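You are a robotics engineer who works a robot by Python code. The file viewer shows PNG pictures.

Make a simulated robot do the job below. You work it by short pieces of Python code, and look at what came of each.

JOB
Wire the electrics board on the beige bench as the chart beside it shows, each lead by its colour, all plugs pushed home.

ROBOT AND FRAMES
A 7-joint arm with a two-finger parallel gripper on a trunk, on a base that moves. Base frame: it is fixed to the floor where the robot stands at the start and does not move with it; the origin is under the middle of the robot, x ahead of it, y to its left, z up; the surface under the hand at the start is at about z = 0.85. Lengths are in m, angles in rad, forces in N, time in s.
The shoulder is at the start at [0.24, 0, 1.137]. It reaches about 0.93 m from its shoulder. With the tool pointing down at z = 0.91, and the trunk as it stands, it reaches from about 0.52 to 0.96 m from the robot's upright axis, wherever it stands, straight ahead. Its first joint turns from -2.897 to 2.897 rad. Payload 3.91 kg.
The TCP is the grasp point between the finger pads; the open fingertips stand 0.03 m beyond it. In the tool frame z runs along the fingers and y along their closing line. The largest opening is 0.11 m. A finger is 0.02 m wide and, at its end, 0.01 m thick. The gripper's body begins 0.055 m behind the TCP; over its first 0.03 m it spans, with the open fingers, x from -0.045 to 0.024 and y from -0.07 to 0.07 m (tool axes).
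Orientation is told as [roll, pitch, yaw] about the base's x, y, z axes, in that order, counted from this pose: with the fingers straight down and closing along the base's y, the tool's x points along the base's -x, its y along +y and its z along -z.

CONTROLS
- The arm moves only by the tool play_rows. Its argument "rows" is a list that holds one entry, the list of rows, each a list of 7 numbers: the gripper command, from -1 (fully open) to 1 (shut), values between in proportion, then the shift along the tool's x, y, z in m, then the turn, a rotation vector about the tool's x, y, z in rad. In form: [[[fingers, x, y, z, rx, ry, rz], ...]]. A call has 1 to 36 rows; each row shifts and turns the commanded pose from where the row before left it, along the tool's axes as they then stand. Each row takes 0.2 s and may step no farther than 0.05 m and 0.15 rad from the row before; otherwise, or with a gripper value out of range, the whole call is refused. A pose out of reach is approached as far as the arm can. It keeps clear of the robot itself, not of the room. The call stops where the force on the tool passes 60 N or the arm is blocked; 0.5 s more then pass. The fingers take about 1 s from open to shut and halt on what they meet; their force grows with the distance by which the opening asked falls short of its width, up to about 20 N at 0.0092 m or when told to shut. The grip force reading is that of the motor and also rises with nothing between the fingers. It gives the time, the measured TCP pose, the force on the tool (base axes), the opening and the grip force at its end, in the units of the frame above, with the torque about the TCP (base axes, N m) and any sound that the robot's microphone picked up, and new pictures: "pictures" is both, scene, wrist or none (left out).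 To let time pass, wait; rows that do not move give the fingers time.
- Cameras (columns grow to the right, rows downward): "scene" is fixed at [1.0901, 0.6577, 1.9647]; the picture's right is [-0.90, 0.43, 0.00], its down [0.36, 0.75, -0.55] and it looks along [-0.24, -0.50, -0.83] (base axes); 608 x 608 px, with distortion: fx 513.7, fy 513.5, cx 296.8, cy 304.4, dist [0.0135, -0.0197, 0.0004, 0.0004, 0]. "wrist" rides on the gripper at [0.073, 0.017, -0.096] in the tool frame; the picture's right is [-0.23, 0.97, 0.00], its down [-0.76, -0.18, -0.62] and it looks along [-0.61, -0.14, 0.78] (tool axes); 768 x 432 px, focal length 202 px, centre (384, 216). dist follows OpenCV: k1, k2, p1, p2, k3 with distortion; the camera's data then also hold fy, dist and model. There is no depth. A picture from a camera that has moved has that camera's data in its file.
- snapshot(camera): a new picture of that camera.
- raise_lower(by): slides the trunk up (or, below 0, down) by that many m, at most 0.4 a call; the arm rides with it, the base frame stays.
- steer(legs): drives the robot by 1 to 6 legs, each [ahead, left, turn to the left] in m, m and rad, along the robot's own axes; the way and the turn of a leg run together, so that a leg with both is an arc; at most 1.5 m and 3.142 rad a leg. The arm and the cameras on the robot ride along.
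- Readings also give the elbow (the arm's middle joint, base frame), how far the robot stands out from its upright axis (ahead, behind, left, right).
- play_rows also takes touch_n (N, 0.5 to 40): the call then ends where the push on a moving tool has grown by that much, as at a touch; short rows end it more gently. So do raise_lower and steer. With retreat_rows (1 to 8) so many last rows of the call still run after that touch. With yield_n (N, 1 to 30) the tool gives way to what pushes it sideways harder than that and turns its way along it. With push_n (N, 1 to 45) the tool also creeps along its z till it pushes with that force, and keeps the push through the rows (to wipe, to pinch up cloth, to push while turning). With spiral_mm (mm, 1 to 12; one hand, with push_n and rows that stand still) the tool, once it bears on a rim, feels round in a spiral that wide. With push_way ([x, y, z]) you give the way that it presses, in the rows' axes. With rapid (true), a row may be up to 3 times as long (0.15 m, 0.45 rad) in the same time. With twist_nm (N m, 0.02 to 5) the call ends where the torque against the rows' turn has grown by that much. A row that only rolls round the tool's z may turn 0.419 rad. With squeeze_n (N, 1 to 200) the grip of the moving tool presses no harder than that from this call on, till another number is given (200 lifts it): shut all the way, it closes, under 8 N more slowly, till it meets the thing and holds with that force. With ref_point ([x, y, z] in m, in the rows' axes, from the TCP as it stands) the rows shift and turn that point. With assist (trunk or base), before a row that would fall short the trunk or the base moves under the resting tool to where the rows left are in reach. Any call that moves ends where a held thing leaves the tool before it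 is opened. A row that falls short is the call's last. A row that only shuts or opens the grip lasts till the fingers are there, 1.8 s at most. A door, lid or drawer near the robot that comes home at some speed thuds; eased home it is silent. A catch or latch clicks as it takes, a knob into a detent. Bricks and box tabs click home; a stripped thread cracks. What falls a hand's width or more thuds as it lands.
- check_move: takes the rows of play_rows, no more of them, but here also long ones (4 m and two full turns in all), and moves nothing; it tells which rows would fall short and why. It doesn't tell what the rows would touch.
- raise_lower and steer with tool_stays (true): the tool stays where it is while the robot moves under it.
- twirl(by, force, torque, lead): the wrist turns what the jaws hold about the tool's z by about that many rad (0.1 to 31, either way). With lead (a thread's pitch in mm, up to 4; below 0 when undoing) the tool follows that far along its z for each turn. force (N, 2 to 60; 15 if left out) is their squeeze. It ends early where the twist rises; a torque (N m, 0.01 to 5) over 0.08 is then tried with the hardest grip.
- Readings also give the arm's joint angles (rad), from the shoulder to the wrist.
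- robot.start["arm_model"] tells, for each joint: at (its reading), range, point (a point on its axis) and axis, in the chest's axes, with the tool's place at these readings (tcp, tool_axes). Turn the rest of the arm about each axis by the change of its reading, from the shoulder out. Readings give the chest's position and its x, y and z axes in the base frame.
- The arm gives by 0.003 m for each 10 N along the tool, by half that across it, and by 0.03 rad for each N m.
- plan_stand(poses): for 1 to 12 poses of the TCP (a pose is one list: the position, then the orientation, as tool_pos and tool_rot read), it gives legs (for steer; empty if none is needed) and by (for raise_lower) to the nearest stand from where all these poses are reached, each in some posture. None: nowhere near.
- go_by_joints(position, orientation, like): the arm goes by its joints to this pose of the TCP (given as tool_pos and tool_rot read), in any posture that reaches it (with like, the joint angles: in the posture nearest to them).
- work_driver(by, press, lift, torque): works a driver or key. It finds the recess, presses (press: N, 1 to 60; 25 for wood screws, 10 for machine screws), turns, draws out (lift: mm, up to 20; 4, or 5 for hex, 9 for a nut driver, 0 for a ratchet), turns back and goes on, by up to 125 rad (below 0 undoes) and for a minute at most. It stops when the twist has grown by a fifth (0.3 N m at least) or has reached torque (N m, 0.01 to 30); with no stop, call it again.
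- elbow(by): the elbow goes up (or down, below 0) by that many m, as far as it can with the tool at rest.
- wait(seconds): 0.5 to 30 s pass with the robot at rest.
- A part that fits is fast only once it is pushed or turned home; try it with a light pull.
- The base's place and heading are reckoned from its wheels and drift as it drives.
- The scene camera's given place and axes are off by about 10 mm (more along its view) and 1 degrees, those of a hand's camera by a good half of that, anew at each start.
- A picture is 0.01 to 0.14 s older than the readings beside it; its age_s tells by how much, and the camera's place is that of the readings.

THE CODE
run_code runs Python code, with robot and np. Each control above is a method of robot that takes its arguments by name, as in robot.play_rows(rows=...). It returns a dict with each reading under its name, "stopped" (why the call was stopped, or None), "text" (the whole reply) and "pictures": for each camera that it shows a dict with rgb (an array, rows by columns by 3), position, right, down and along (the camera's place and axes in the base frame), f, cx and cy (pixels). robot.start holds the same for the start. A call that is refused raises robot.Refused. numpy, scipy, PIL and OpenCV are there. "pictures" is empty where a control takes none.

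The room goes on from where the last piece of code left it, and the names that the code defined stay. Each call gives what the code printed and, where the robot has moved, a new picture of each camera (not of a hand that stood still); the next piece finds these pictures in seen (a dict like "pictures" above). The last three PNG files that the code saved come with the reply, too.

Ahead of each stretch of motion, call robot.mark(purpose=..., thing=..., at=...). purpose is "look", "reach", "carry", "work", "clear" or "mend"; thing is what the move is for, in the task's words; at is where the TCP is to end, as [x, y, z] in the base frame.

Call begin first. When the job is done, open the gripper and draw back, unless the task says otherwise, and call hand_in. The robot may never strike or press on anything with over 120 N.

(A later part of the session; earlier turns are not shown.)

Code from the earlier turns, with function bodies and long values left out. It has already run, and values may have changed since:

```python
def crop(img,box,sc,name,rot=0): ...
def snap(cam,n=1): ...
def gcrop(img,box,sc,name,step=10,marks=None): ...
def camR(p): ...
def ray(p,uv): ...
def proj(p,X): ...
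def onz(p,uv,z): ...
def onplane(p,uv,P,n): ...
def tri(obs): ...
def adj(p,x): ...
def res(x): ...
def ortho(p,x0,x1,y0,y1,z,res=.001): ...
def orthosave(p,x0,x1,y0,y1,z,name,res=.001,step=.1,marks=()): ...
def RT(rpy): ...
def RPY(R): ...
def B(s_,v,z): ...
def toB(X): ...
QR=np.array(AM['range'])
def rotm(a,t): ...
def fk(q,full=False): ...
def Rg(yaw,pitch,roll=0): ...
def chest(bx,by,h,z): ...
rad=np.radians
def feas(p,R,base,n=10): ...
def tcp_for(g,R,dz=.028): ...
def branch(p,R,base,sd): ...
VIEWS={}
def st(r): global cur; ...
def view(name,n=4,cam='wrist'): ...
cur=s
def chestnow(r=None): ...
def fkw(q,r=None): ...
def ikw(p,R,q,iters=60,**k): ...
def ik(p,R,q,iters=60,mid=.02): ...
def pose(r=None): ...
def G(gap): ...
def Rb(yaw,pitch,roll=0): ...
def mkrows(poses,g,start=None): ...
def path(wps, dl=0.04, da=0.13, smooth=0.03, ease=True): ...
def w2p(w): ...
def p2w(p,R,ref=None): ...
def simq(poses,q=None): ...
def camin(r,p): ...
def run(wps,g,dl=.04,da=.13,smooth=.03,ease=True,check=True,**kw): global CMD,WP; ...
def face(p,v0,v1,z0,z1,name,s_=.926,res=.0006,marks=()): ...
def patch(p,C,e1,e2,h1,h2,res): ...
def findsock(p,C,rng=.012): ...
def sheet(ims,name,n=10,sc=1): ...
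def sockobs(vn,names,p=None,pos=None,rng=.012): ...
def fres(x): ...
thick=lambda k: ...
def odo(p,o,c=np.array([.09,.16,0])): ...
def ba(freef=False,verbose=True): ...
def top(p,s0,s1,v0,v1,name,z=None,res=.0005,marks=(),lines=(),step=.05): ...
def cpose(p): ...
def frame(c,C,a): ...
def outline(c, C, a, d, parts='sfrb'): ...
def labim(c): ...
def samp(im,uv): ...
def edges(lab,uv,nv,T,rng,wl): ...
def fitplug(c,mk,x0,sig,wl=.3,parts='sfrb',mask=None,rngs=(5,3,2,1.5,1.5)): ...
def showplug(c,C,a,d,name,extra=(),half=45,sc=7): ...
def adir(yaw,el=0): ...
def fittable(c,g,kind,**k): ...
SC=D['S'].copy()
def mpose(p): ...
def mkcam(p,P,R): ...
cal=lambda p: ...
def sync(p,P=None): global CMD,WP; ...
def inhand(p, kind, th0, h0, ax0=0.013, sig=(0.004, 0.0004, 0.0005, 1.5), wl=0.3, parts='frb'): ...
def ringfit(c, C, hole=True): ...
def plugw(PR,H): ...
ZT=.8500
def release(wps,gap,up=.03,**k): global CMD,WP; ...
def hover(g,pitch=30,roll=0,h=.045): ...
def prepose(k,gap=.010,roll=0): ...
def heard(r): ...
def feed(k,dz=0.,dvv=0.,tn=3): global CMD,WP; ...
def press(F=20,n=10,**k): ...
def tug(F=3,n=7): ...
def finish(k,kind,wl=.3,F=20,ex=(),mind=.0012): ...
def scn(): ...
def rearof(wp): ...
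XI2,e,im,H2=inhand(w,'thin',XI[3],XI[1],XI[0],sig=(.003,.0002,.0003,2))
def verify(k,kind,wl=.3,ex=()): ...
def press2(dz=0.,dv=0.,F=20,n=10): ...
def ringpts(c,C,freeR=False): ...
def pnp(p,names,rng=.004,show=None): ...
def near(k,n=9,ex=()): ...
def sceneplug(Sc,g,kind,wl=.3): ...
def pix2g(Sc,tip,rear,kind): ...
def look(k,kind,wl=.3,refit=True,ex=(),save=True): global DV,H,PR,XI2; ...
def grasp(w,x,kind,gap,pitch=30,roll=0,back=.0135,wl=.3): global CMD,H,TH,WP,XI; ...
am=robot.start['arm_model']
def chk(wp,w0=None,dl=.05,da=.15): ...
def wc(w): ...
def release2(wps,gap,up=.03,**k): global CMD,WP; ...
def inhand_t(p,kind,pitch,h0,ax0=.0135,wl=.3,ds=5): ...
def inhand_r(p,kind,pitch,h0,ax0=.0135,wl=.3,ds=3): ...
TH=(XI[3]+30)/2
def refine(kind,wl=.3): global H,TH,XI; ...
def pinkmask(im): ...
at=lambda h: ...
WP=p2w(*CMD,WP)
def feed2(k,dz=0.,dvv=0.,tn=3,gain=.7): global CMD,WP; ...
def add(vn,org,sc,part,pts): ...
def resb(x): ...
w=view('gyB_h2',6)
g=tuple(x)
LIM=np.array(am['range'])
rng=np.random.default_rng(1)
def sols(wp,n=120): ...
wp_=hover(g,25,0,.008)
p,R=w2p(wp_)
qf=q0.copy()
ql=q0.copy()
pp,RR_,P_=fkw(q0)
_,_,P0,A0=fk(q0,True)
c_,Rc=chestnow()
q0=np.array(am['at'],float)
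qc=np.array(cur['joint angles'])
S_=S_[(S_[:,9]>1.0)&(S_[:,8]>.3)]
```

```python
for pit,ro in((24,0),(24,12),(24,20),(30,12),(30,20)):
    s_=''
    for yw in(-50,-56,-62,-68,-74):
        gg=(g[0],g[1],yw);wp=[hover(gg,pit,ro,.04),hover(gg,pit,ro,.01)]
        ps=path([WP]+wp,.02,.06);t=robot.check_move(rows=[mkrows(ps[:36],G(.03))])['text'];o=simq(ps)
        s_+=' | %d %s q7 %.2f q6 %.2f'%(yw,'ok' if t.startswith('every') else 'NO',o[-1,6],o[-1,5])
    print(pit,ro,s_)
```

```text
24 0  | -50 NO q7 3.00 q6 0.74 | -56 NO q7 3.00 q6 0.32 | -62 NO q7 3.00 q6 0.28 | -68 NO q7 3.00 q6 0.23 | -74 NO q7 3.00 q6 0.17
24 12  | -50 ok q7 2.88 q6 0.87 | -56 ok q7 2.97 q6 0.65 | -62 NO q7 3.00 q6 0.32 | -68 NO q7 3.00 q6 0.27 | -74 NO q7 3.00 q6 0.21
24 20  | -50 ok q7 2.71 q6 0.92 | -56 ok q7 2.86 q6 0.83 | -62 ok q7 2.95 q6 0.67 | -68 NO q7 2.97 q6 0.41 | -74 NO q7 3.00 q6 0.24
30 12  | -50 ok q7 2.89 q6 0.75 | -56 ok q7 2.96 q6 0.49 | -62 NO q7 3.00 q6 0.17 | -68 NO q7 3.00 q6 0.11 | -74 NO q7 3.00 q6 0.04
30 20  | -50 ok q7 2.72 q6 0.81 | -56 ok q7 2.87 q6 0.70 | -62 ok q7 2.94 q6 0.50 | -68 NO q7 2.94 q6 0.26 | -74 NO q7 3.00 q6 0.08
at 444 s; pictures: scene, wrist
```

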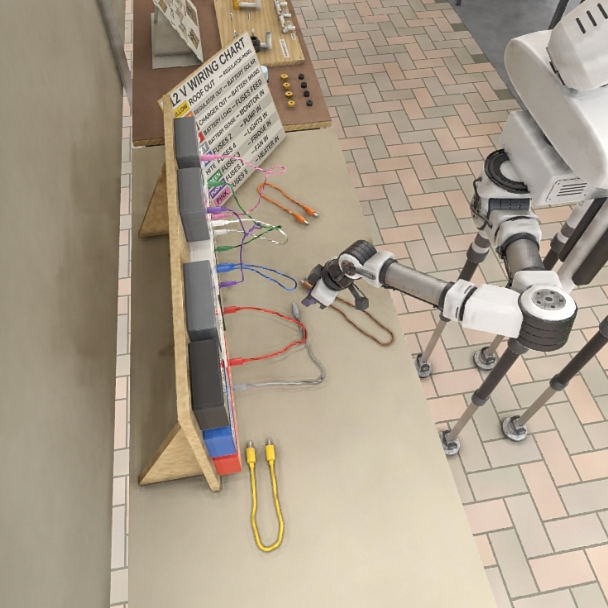

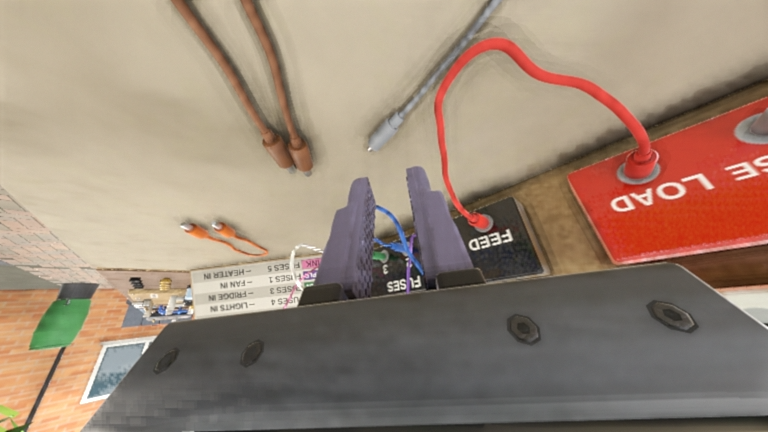

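```python
c=cal(w);top(c,.60,.75,.06,.24,'a.png',res=.00017,step=.01,z=ZT+.008)
xa,e,im=fittable(c,(.696,.107,-45),'thick');xb,e2,im2=fittable(c,(.712,.117,-35),'thick');print(xa,e,xb,e2);sheet([im,im2],'b.png')
```

```text
[  0.6962   0.1064 -45.8613] 0.21916783875814755 [  0.7136   0.1129 -41.6265] 0.4033980059005048
at 444 s; pictures: a.png, b.png
```

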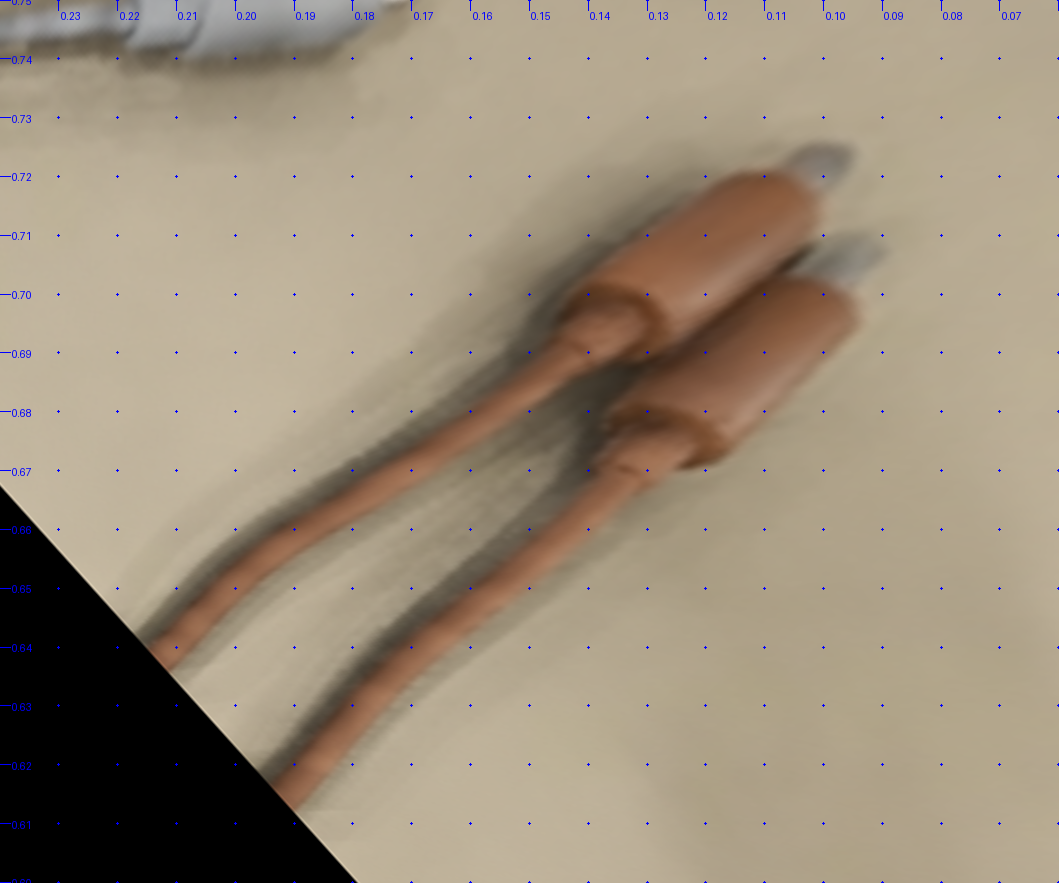

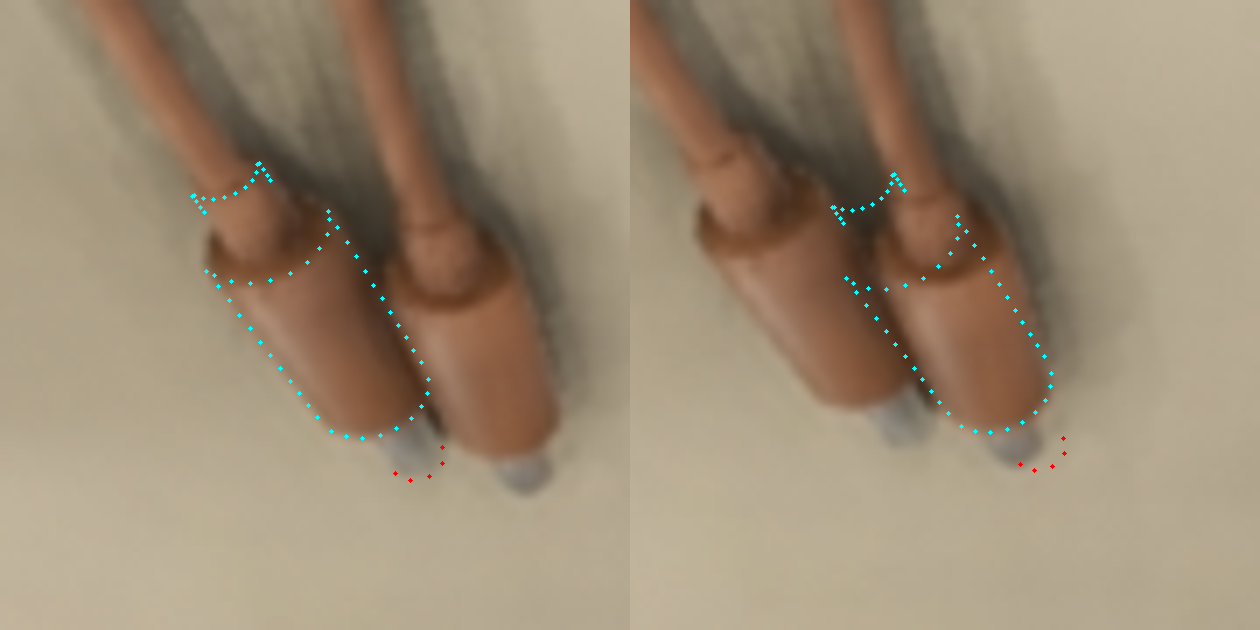

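```python
THING='brown lead';sync(w)
at=lambda h:[.659,.1445,ZT+h,-50,15,0]
ps=path([WP,[.675,.16,ZT+.055,-46,18,0],at(.03),at(.011)],.015,.08,.006,False)+path([at(.011),at(.0055)],.002,.1,0,False)
e2=[.648,.127,ZT+.0058,-53,15,0];g=(.648+.054*np.cos(rad(-49)),.127+.054*np.sin(rad(-49)),-49);hv=hover(g,26,0,.04)
t=robot.check_move(rows=[mkrows(ps+path([at(.0055),e2,hv,hover(g,26,0,.006)],.03,.1,0,False),G(.0125))])['text'];print(len(ps),t)
if t.startswith('every'):
    robot.mark(purpose='reach',thing=THING,at=list(w2p(at(.005))[0]))
    r=st(robot.play_rows(rows=[mkrows(ps[:-6],G(.0125))]))
    CMD=ps[-7];w=view('brA_p');gcrop(w['rgb'],(300,60,480,230),5,'a.png',20)
```

```text
12 every row is in reach
t 445.5 stop None | tcpB [0.6679 0.164  0.9265] F [0.5, 0.1, 1.0] gap 0.012 0.0 | q [-1.232, 1.845, 1.751, 2.36, 1.597, 0.963, 2.824] elbowB [0.44 0.5  1.23]
at 445 s; pictures: scene, wrist, a.png
```

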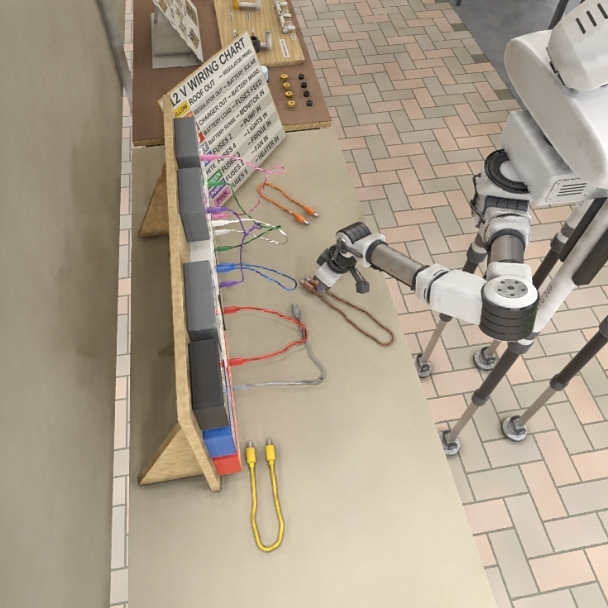

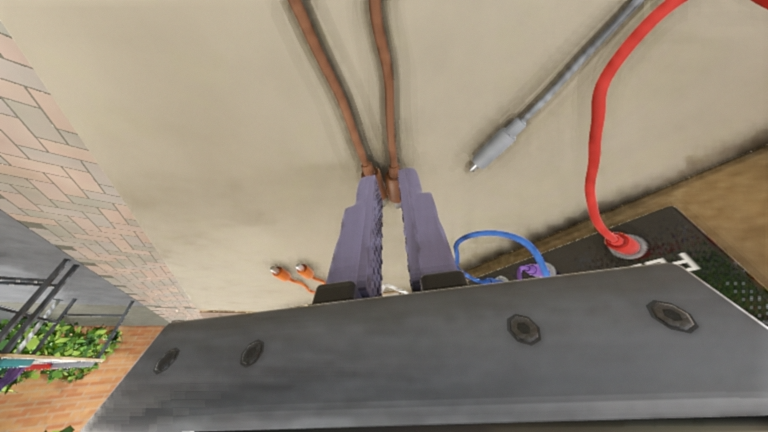

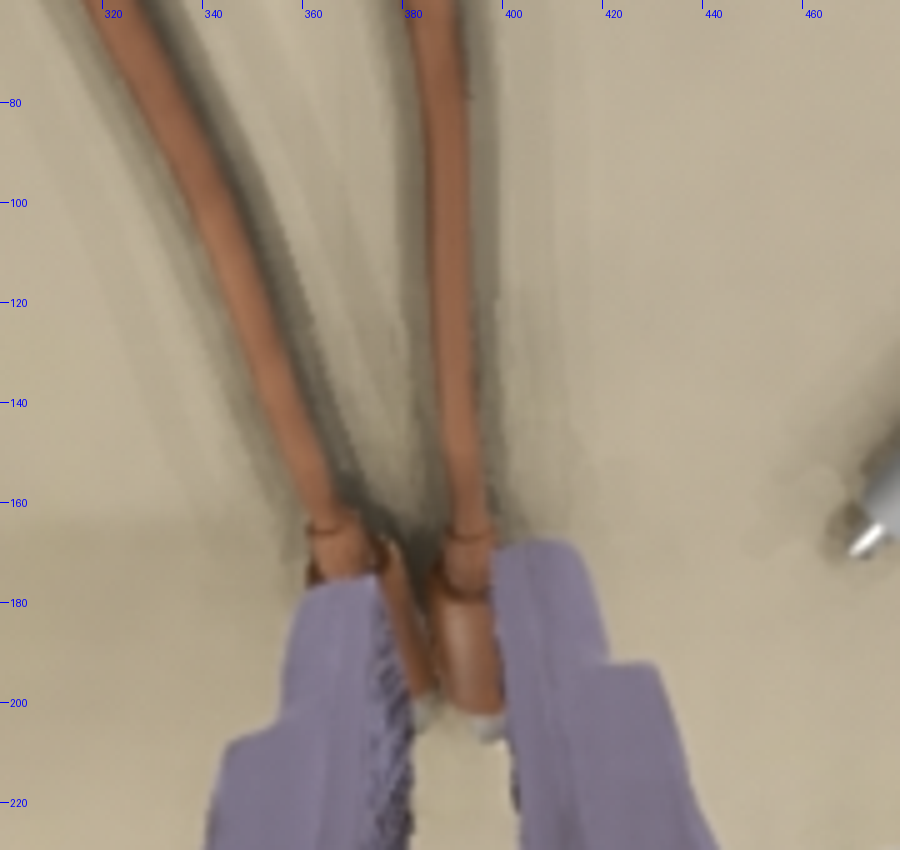

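```python
c=cal(w);print(toB(onz(c,(358,150),ZT+.0075)),toB(onz(c,(352,135),ZT+.007)))
r=st(robot.play_rows(rows=[mkrows(ps[-6:-3],G(.0125))]));CMD=ps[-4]
r=st(robot.play_rows(rows=[mkrows(ps[-3:],G(.0125))],touch_n=2.5))
r=st(robot.play_rows(rows=[[[1,0,0,0,0,0,0]]]))
CMD=pose();WP=p2w(*CMD,at(.005));print(WP)
if .002<r['finger_gap']<.0075:
    m=[(WP[0]+e2[0])/2,(WP[1]+e2[1])/2,ZT+.0085,-51.5,15,0]
    robot.mark(purpose='carry',thing=THING,at=list(w2p(e2)[0]))
    r=run([m,e2],1,dl=.007,smooth=0,ease=False)
    robot.mark(purpose='reach',thing=THING,at=list(w2p(hv)[0]))
    r=release2([hv],.027,up=.02,dl=.02,smooth=.008)
    w=view('brA_h',6);x,e,im=fittable(cal(w),g,'thick');print(x,e);sheet([im],'b.png')
    top(cal(w),.62,.75,.04,.18,'a.png',res=.00016,step=.01,z=ZT+.008)
```

```text
[0.659  0.1445 0.8575] [0.6503 0.1535 0.857 ]
t 446.5 stop None | tcpB [0.655  0.1531 0.8881] F [-0.5, 0.9, 0.2] gap 0.012 0.0 | q [-1.164, 1.808, 1.854, 2.365, 1.695, 0.956, 2.791] elbowB [0.46 0.49 1.21]
t 447.6 stop None | tcpB [0.6559 0.1508 0.8827] F [-0.7, 0.0, -0.1] gap 0.012 0.2 | q [-1.154, 1.799, 1.868, 2.36, 1.714, 0.951, 2.782] elbowB [0.46 0.49 1.22]
t 448.3 stop None | tcpB [0.6559 0.1507 0.8827] F [0.7, 0.4, 0.1] gap 0.0047 20.0 | q [-1.154, 1.799, 1.868, 2.36, 1.714, 0.951, 2.782] elbowB [0.46 0.49 1.22]
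[  0.6606   0.1451   0.8557 -49.9168  15.1261   0.0553]
t 449.6 stop None | tcpB [0.6426 0.1323 0.8844] F [0.7, 0.3, -0.3] gap 0.0047 20.4 | q [-1.121, 1.799, 1.866, 2.395, 1.728, 0.956, 2.77] elbowB [0.47 0.48 1.21]
err mm [-1.  -0.4  1.6] mrad [-0. -0. -5.]
t 451.4 stop None | tcpB [0.664 0.108 0.915] F [0.1, -0.2, 0.0] gap 0.0265 0.1 | q [-1.159, 1.765, 1.789, 2.416, 1.819, 0.874, 2.648] elbowB [0.46 0.49 1.2 ]
[  0.6784   0.0837 -54.0612] 0.335385299613501
at 451 s; pictures: scene, wrist, b.png, a.png
```

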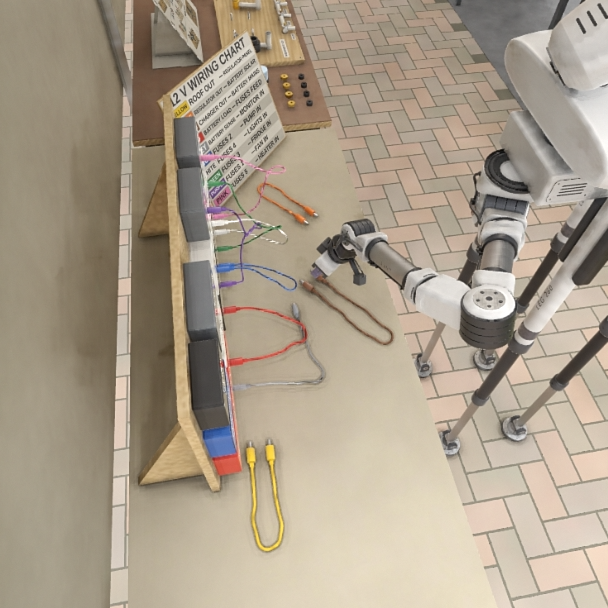

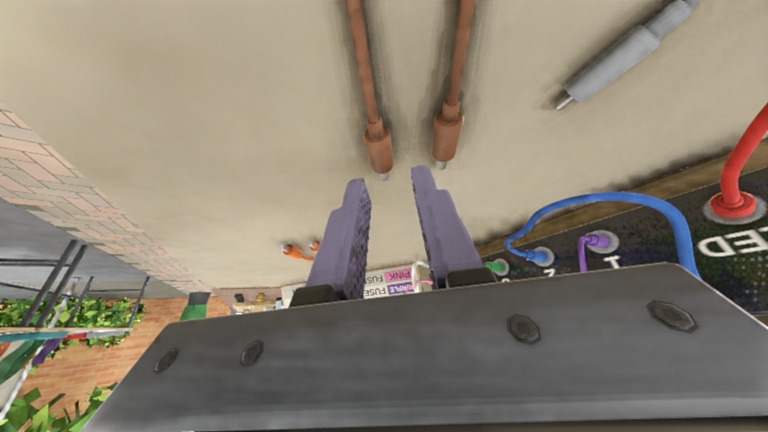

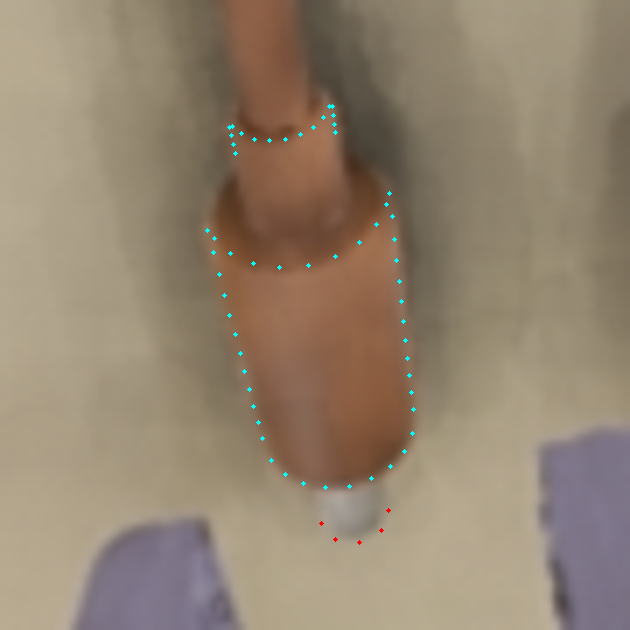

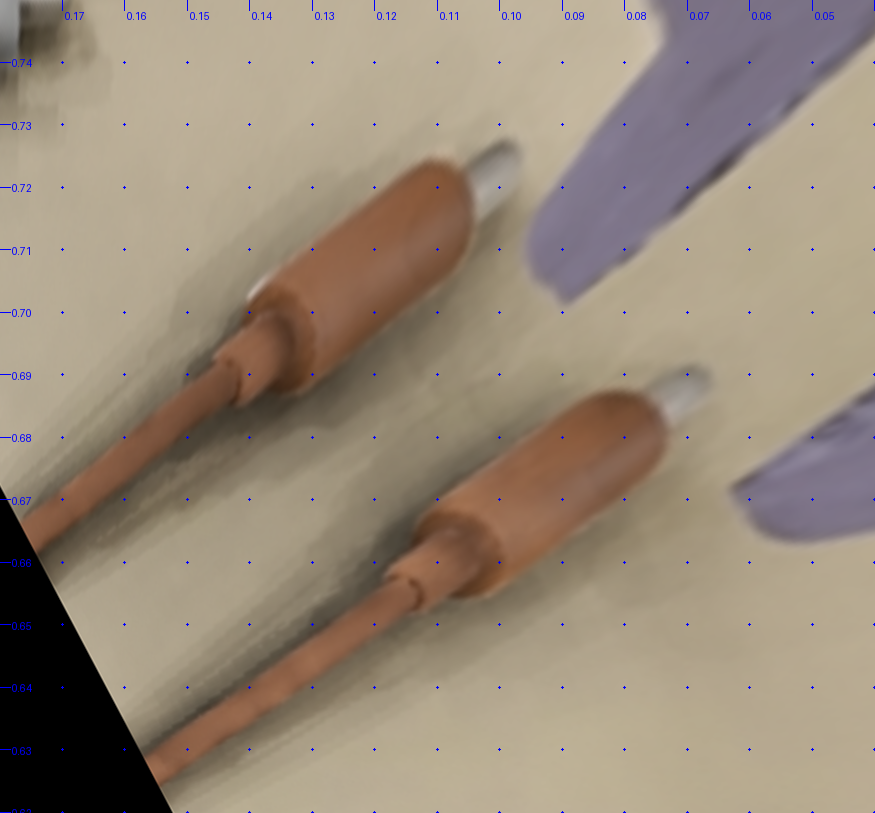

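```python
w=grasp(w,x,'thick',.027,pitch=26,back=.014)
refine('thick')
k='MAINS';RO=18;pre=prepose(k,roll=RO);print(pre)
wp1=[[.675,.10,ZT+.07,-50,24,0],[.675,.17,1.08,-25,24,0],[.68,.20,1.30,-5,48,0],[.69,.26,1.44,5,62,0],[.72,.50,1.46,20,64,0],[.73,.68,1.45,32,62,0],[.745,.71,1.39,32,58,0]]
wp2=[[.79,.62,1.20,24,42,5],[.82,.53,1.02,10,32,14],[.835,.485,.925,2,TH,RO],[.86,pre[1],pre[2],0,TH,RO]]
o=simq(path([WP]+wp1+wp2+[pre]));print(o[::3].round(2));chk(wp1)
```

```text
t 454.4 stop stopped in row 13: the force on the tool changed by as much as was asked; the commanded pose now lies on the row's line, as far along as the tool got | tcpB [0.6626 0.1044 0.8811] F [0.8, -0.4, 1.2] gap 0.0265 0.1 | q [-1.141, 1.702, 1.878, 2.388, 1.895, 0.84, 2.733] elbowB [0.47 0.49 1.18]
tip height 0.006 expected 0.006
t 455.4 stop None | tcpB [0.6626 0.1044 0.8811] F [0.7, 0.0, 0.9] gap 0.0156 19.9 | q [-1.141, 1.702, 1.878, 2.388, 1.895, 0.84, 2.733] elbowB [0.47 0.49 1.18]
inhand [ 0.0129  0.0023 -0.0001 23.8387] 0.27 WP [  0.6701   0.0951   0.856  -53.7374  26.0736   0.263 ]
rest-fit [ 0.0119  0.0029  0.     24.3133] 0.31
XI [ 0.0124  0.0026 -0.     24.0529] TH 24.726507861460377
[np.float64(0.8913487068383751), np.float64(0.4802716346754825), np.float64(0.906539230708059), 0, np.float64(24.726507861460377), 18]
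[[-1.15  1.74  1.82  2.4   1.83  0.87  2.73  0.    0.47  0.49  1.19]
 [-1.28  1.84  1.47  2.42  1.52  1.06  2.62  0.    0.42  0.5   1.24]
 [-1.4   1.87  1.13  2.36  1.33  1.29  2.47  0.    0.38  0.51  1.26]
 [-1.46  1.89  0.82  2.3   1.32  1.39  2.3   0.    0.35  0.51  1.28]
 [-1.48  1.97  0.62  2.16  1.39  1.48  2.21  0.    0.34  0.5   1.31]
 [-1.5   2.02  0.53  1.96  1.51  1.52  2.28  0.    0.33  0.49  1.33]
 [-1.57  1.94  0.58  1.82  1.61  1.52  2.45  0.    0.31  0.5   1.3 ]
 [-1.6   1.91  0.66  1.62  1.71  1.46  2.62  0.    0.3   0.51  1.29]
 [-1.58  1.92  0.76  1.35  1.78  1.4   2.78  0.    0.31  0.51  1.29]
 [-1.54  1.86  0.88  1.21  1.81  1.34  2.87  0.    0.33  0.52  1.27]
 [-1.56  1.77  1.01  1.44  1.79  1.38  2.79  0.    0.32  0.53  1.23]
 [-1.55  1.71  1.17  1.6   1.81  1.37  2.73  0.    0.33  0.53  1.2 ]
 [-1.52  1.66  1.36  1.74  1.89  1.3   2.71  0.    0.34  0.53  1.18]
 [-1.42  1.63  1.58  1.78  1.98  1.25  2.68  0.    0.38  0.53  1.16]
 [-1.22  1.61  1.69  1.57  1.99  1.16  2.73  0.    0.45  0.5   1.15]]
23 every row is in reach
at 455 s; pictures: scene, wrist, a.png
```

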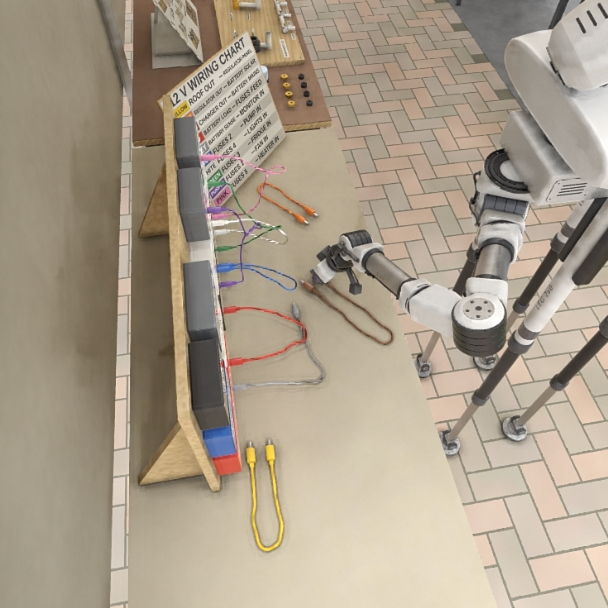

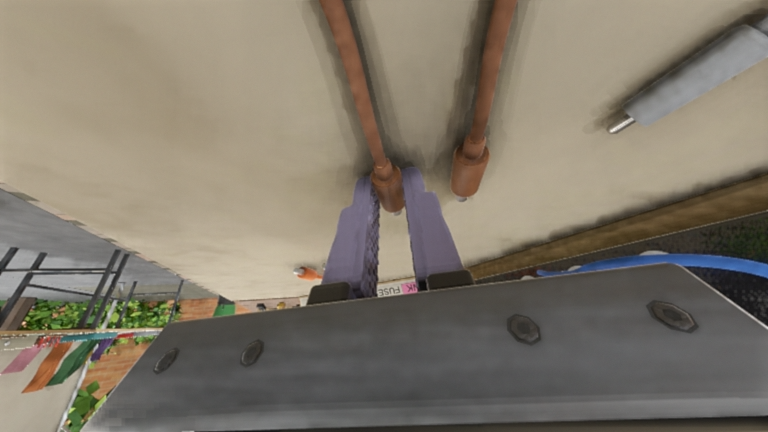

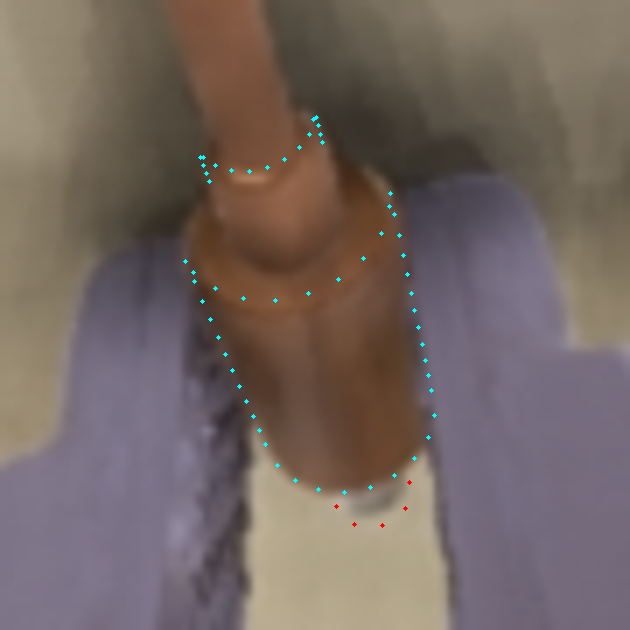

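```python
w8=VIEWS[[k_ for k_ in VIEWS if k_.startswith('r') and k_[1].isdigit()][-1]]
XI,e,im,H=inhand(w8,'thick',25.6,.0022,.0135,sig=(.004,.00003,.0003,.02));TH=25.6;print(XI,e);sheet([im],'b.png')
pre=prepose(k,roll=RO)
robot.mark(purpose='carry',thing=THING,at=list(w2p(pre)[0]))
r=run(wp1,1,dl=.032,da=.13,smooth=.035)
Sc=adj(snap('scene',1),SC);top(Sc,.45,.95,.2,1.0,'a.png',res=.0007)
```

```text
[ 0.0135  0.0022 -0.0001 25.5994] 0.40914392957100065
t 462.9 stop None | tcpB [0.7285 0.6988 1.4032] F [0.8, -0.6, -0.6] gap 0.0156 19.8 | q [-1.48, 1.812, 0.792, 1.182, 1.913, 1.403, 2.909] elbowB [0.34 0.52 1.25]
err mm [ 3.6  1.4 -1.6] mrad [-2.  5. -3.]
at 463 s; pictures: scene, wrist, b.png, a.png
```

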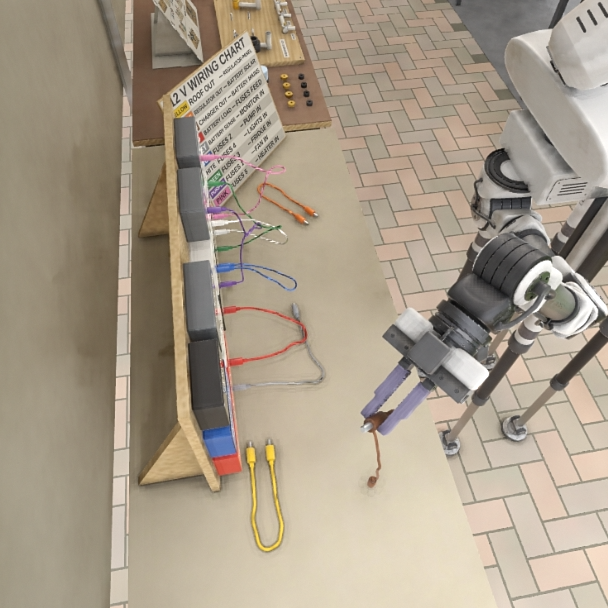

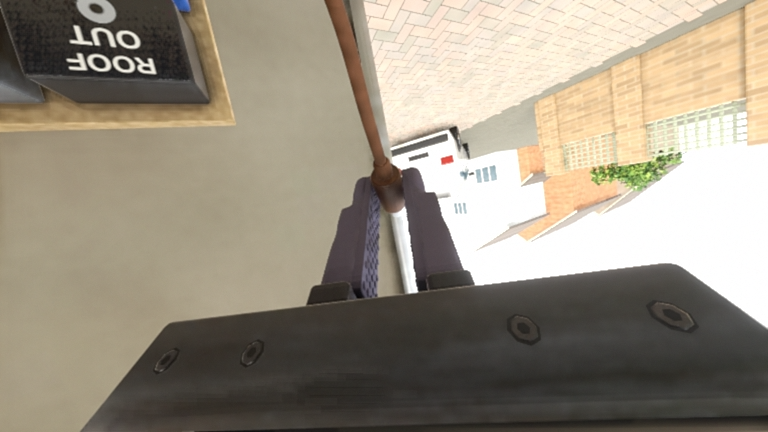

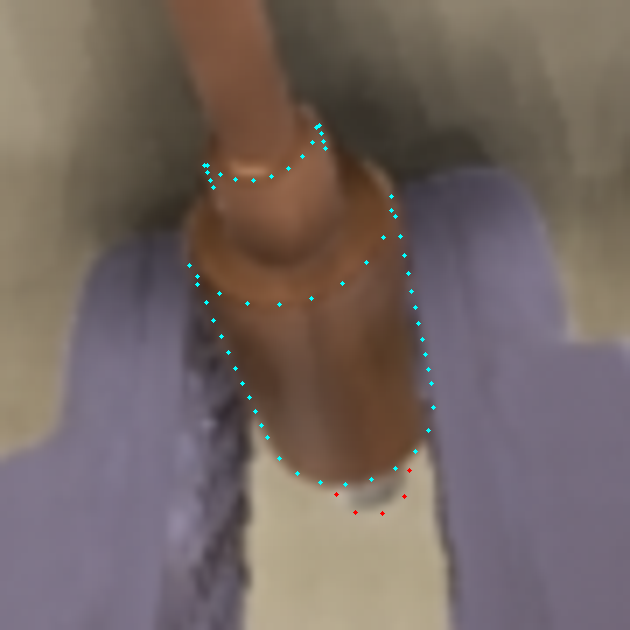

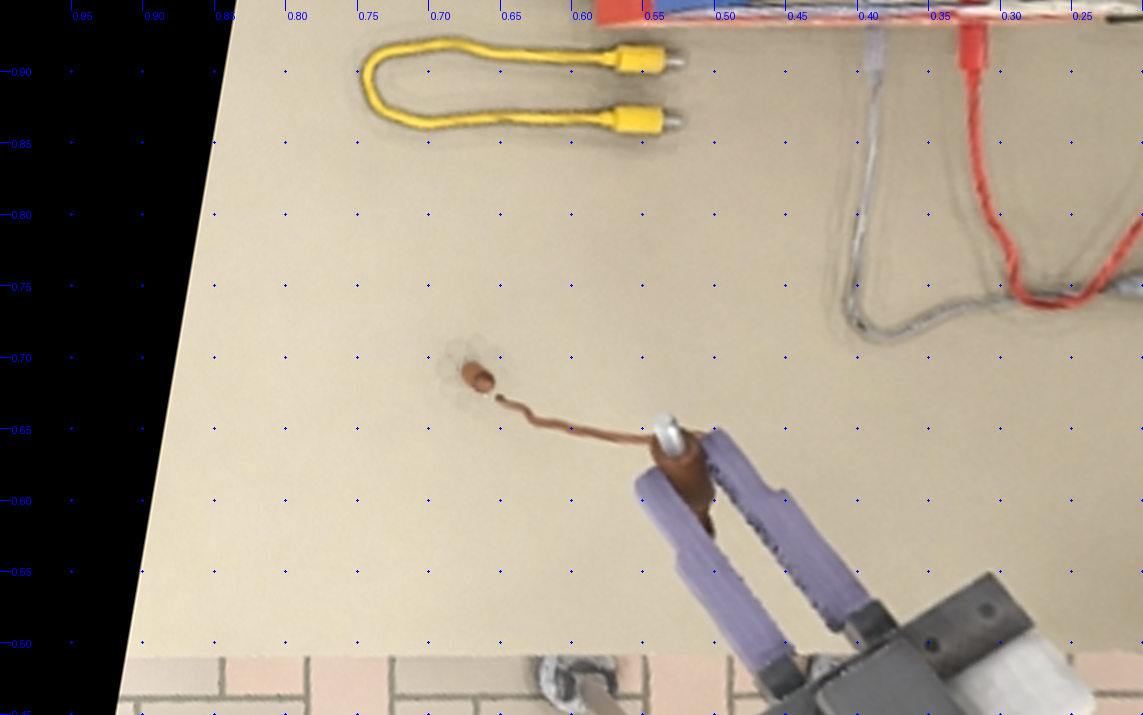

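```python
wp2=[[.735,.63,1.28,26,48,0],[.725,.54,1.13,16,34,5],[.76,.50,1.0,6,28,13],[.82,.485,.925,2,TH,RO],[.86,pre[1],pre[2],0,TH,RO]]
o=simq(path([WP]+wp2+[pre]));print(o[:,7].max(),o[:,6].max())
r=run(wp2,1,dl=.03,da=.13,smooth=.025)
w=look(k,'thick');Sc=adj(snap('scene',2),SC);top(Sc,.45,.95,.2,1.0,'b.png',res=.0007)
```

```text
4.3991959815975233e-13 2.871274835648021
t 470.8 stop None | tcpB [0.8505 0.4721 0.9297] F [-0.1, -0.1, -0.2] gap 0.0156 20.1 | q [-1.302, 1.358, 1.452, 1.684, 2.197, 1.388, 2.85] elbowB [0.42 0.51 1.06]
err mm [ 2.6 -0.1 -1.6] mrad [-3.  6. -5.]
pnp d mm [0.2 0.1 0.2] mrad [ 0.8 -0.1 -0.6] {'MAINS': (42, 0.1), 'SOLAR': (72, 0.2), 'SENSE': (13, 2.6), 'LOAD': (26, 0.2)}
inhand change [ 0.6 -0.  -0.2 -3.4] 0.41 | tip-socket mm [-37.2  -0.8  -0.2] shoulder [-53.1  -0.4  -1. ] axis [ 0.9985 -0.0235  0.0502]
at 471 s; pictures: scene, wrist, a.png, b.png
```

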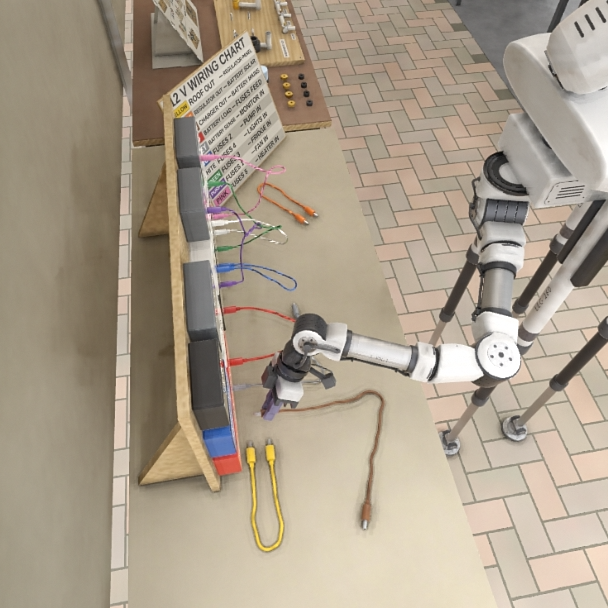

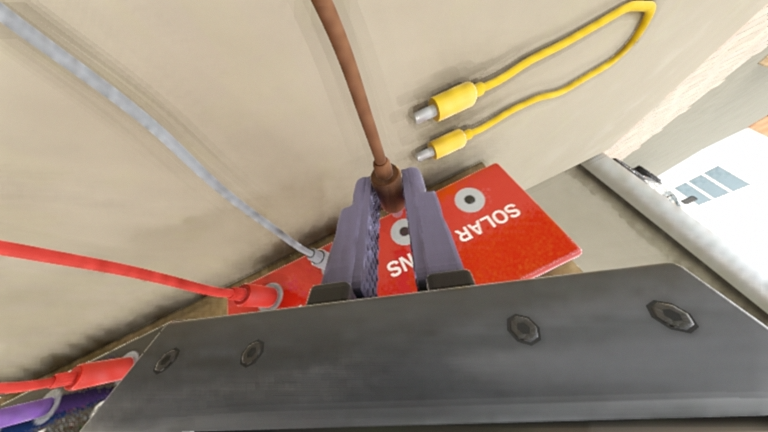

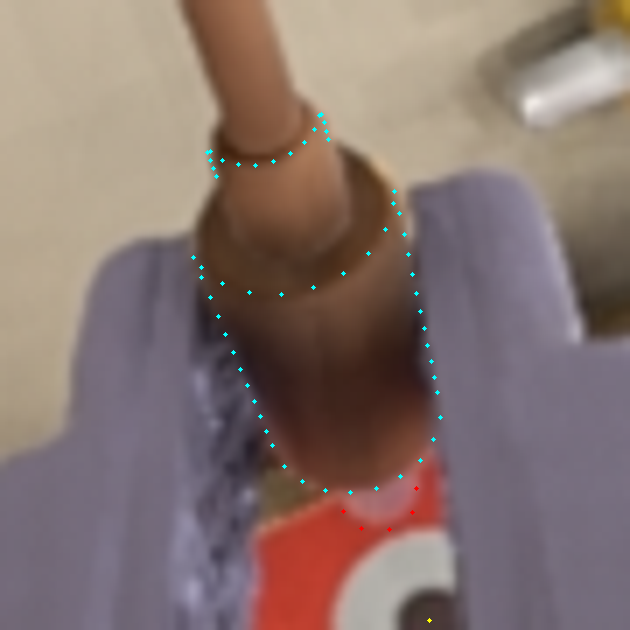

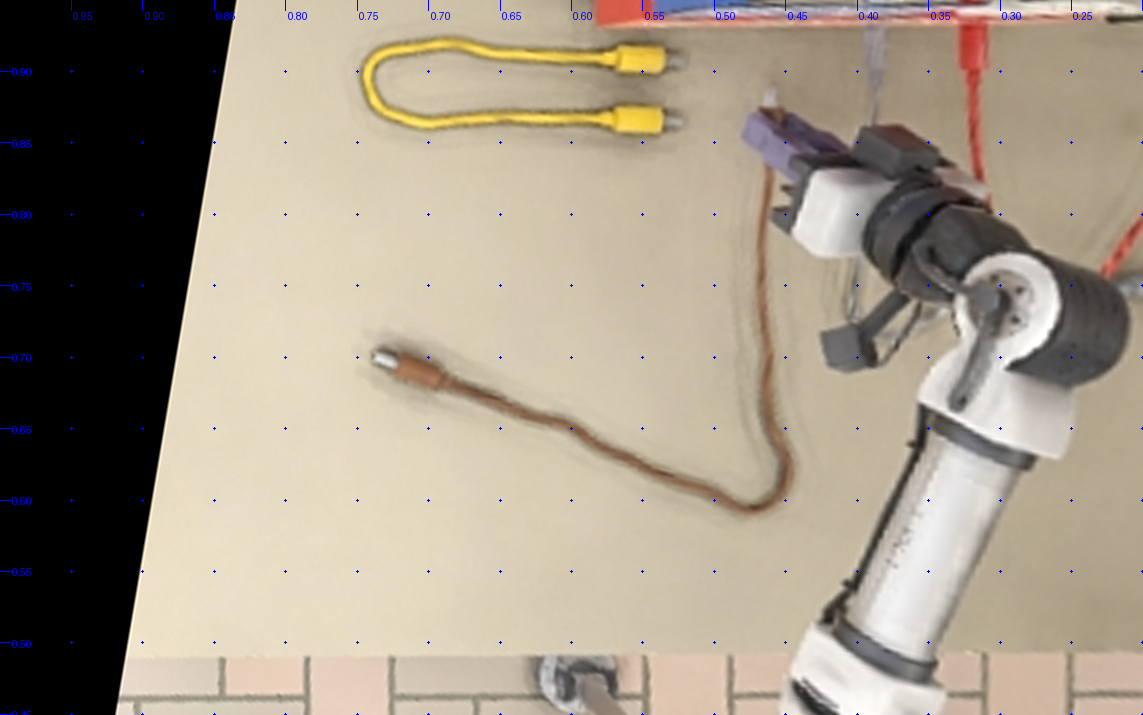

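```python
XI=XI2.copy();XI[3]+=.4;TH=XI[3];RO=21;pre=prepose(k,roll=RO)
r=run([pre],1,dl=.012,da=.03,smooth=0,touch_n=5)
w=look(k,'thick',ex=('SENSE',))
```

```text
t 472.4 stop None | tcpB [0.8792 0.469  0.9334] F [-0.4, 0.2, -0.4] gap 0.0156 20.5 | q [-1.192, 1.403, 1.47, 1.567, 2.211, 1.415, 2.841] elbowB [0.45 0.5  1.08]
err mm [ 0.3 -2.2  2.1] mrad [ 3. -1. -0.]
pnp d mm [-0.5  0.3 -0.7] mrad [ 0.1  0.  -0.1] {'MAINS': (30, 0.2), 'SOLAR': (72, 0.2), 'LOAD': (25, 0.1)}
inhand change [-0.2 -0.   0.  -0.1] 0.37 | tip-socket mm [-9.9 -0.4  0.6] shoulder [-25.9  -0.4   0.6] axis [ 1.     -0.0006  0.0009]
at 472 s; pictures: scene, wrist, a.png
```

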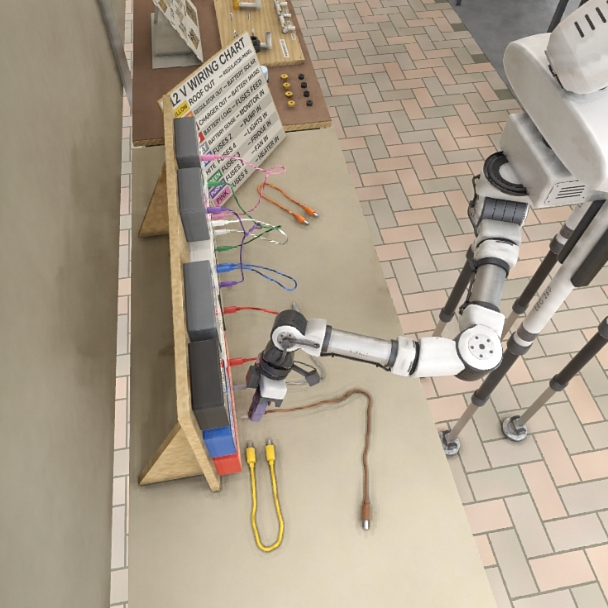

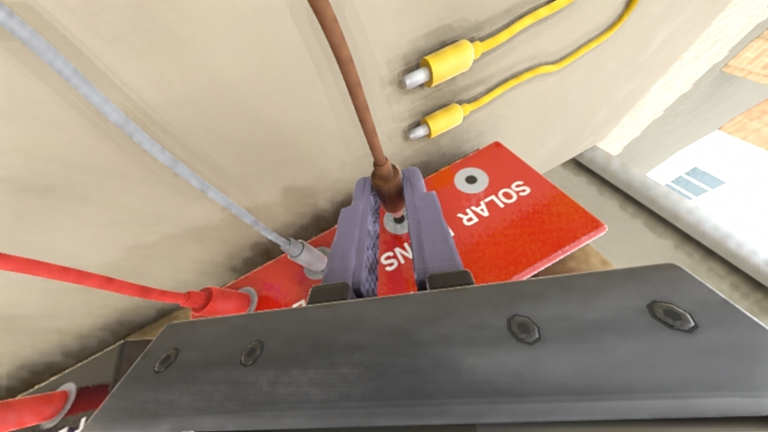

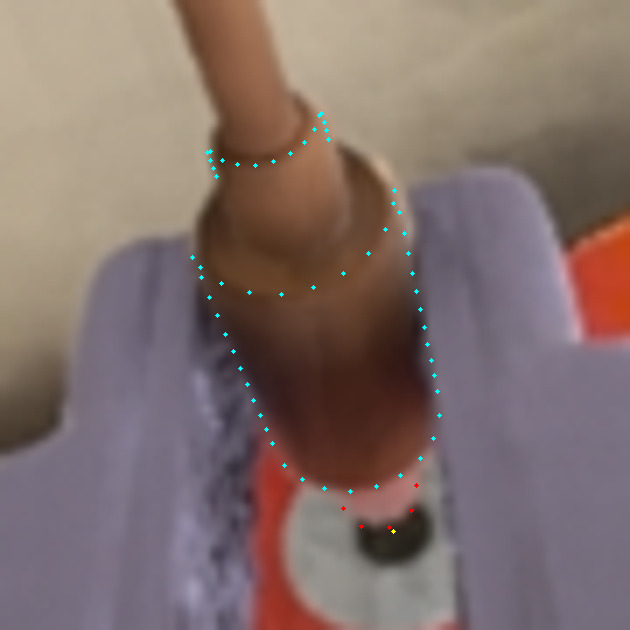

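```python
r=feed2(k,dz=-.0001)
ok=finish(k,'thick',mind=.002,ex=('SENSE',))
```

```text
t 476.0 stop stopped in row 15: the force on the tool changed by as much as was asked; the commanded pose now lies on the row's line, as far along as the tool got | tcpB [0.8942 0.4715 0.931 ] F [0.3, -0.1, -0.4] gap 0.0156 19.8 | q [-1.15, 1.384, 1.45, 1.503, 2.225, 1.405, 2.868] elbowB [0.47 0.49 1.08]
pnp d mm [-0.3 -0.2  0.4] mrad [ 0.1 -0.1  0.4] {'MAINS': (23, 0.5), 'SOLAR': (72, 0.2), 'LOAD': (24, 0.1)}
inhand change [ 0.3 -0.  -0.  -0.8] 0.41 | tip-socket mm [ 6.2 -0.3 -0.1] shoulder [-9.8 -0.2 -0.4] axis [ 0.9999 -0.0053  0.0164]
t 478.1 stop None | tcpB [0.9076 0.4713 0.9317] F [-18.4, 1.0, 2.0] gap 0.0158 20.0 | q [-1.108, 1.395, 1.449, 1.436, 2.211, 1.398, 2.885] elbowB [0.48 0.48 1.08]
  press: F [-18.  -4.   2.] heard snap []
pnp d mm [-1.1 -0.4  0.2] mrad [ 0.6 -0.1 -1.9] {'SOLAR': (72, 0.2), 'LOAD': (23, 0.2)}
inhand change [ 0.4  0.   0.1 -1.8] 0.42 | tip-socket mm [17.6  0.1  0. ] shoulder [ 1.7  0.2 -0.3] axis [ 0.9998 -0.0078  0.0201]
t 479.8 stop None | tcpB [0.9056 0.4716 0.9301] F [3.3, -1.6, -0.1] gap 0.0155 20.6 | q [-1.122, 1.393, 1.452, 1.459, 2.22, 1.386, 2.875] elbowB [0.47 0.48 1.08]
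  pull: F [ 3.6 -0.7 -0.1] heard None
pnp d mm [-0.2 -0.3  0.3] mrad [ 0.8 -0.1 -2.2] {'SOLAR': (72, 0.2), 'LOAD': (25, 0.2)}
inhand change [ 0.4  0.   0.  -1.9] 0.45 | tip-socket mm [17.3 -0.1  0.1] shoulder [ 1.4  0.2 -0.6] axis [ 0.9992 -0.0132  0.0388]
MAINS HOLDS
at 480 s; pictures: scene, wrist, a.png
```

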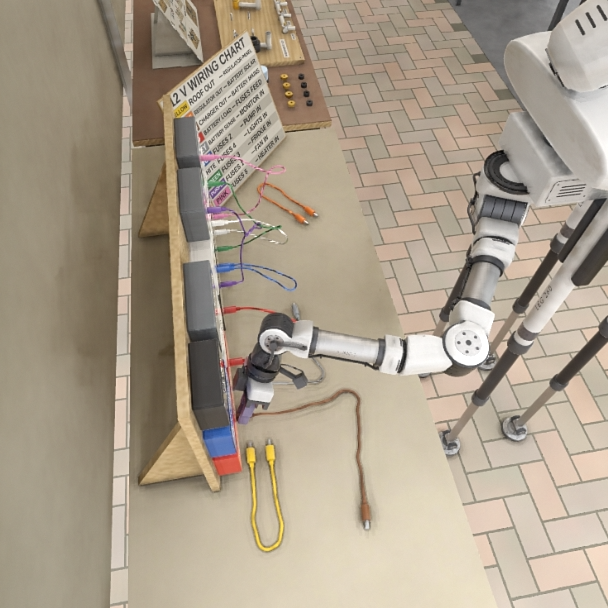

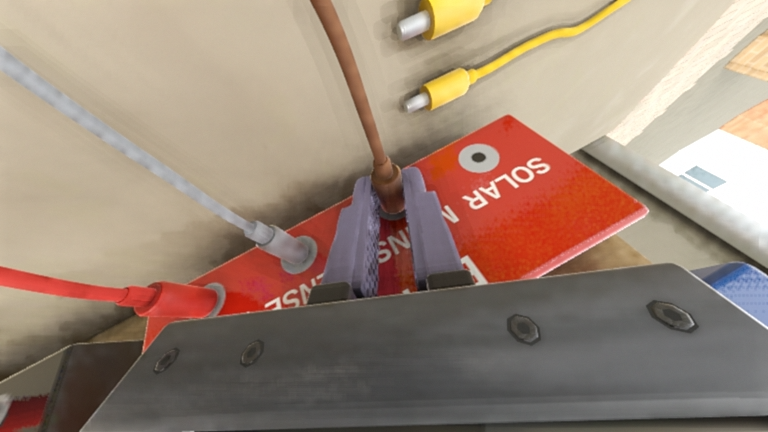

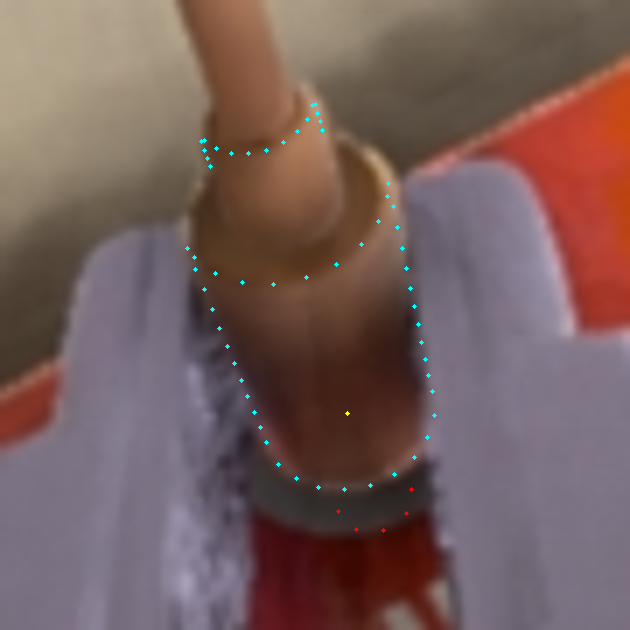

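```python
Sc=adj(snap('scene',8),SC)
g=pix2g(Sc,(366.5,528),(365,504),'thick');print(g)
hv=hover(g,30,0,.05)
mid=[[.83,.50,.985,8,25,16],[.73,.64,.96,60,28,0]]
o=simq(path([WP]+mid+[hv]));print(o[:,7].max(),o[-1].round(2))
robot.mark(purpose='reach',thing=THING,at=list(w2p(hv)[0]))
r=release(mid+[hv],.030,up=.03,smooth=.03)
w=view('brB_h',6);x,e,im=fittable(cal(w),g,'thick');print(x,e);sheet([im],'a.png')
```

```text
(np.float64(0.6935459443941994), np.float64(0.7225838241994741), np.float64(79.78719007038454))
5.195394278688825e-13 [-1.6   1.53  1.63  1.55  2.12  1.41  1.73  0.    0.31  0.54  1.12]
t 483.7 stop None | tcpB [0.6882 0.6916 0.9279] F [-0.7, -0.2, 0.4] gap 0.0296 0.0 | q [-1.576, 1.257, 1.325, 1.557, 2.403, 1.641, 1.918] elbowB [0.32 0.52 1.03]
err mm [ 0.2 -0.5  3.7]
[ 0.6971  0.719  73.5305] 0.3915245625379555
at 484 s; pictures: scene, wrist, a.png
```

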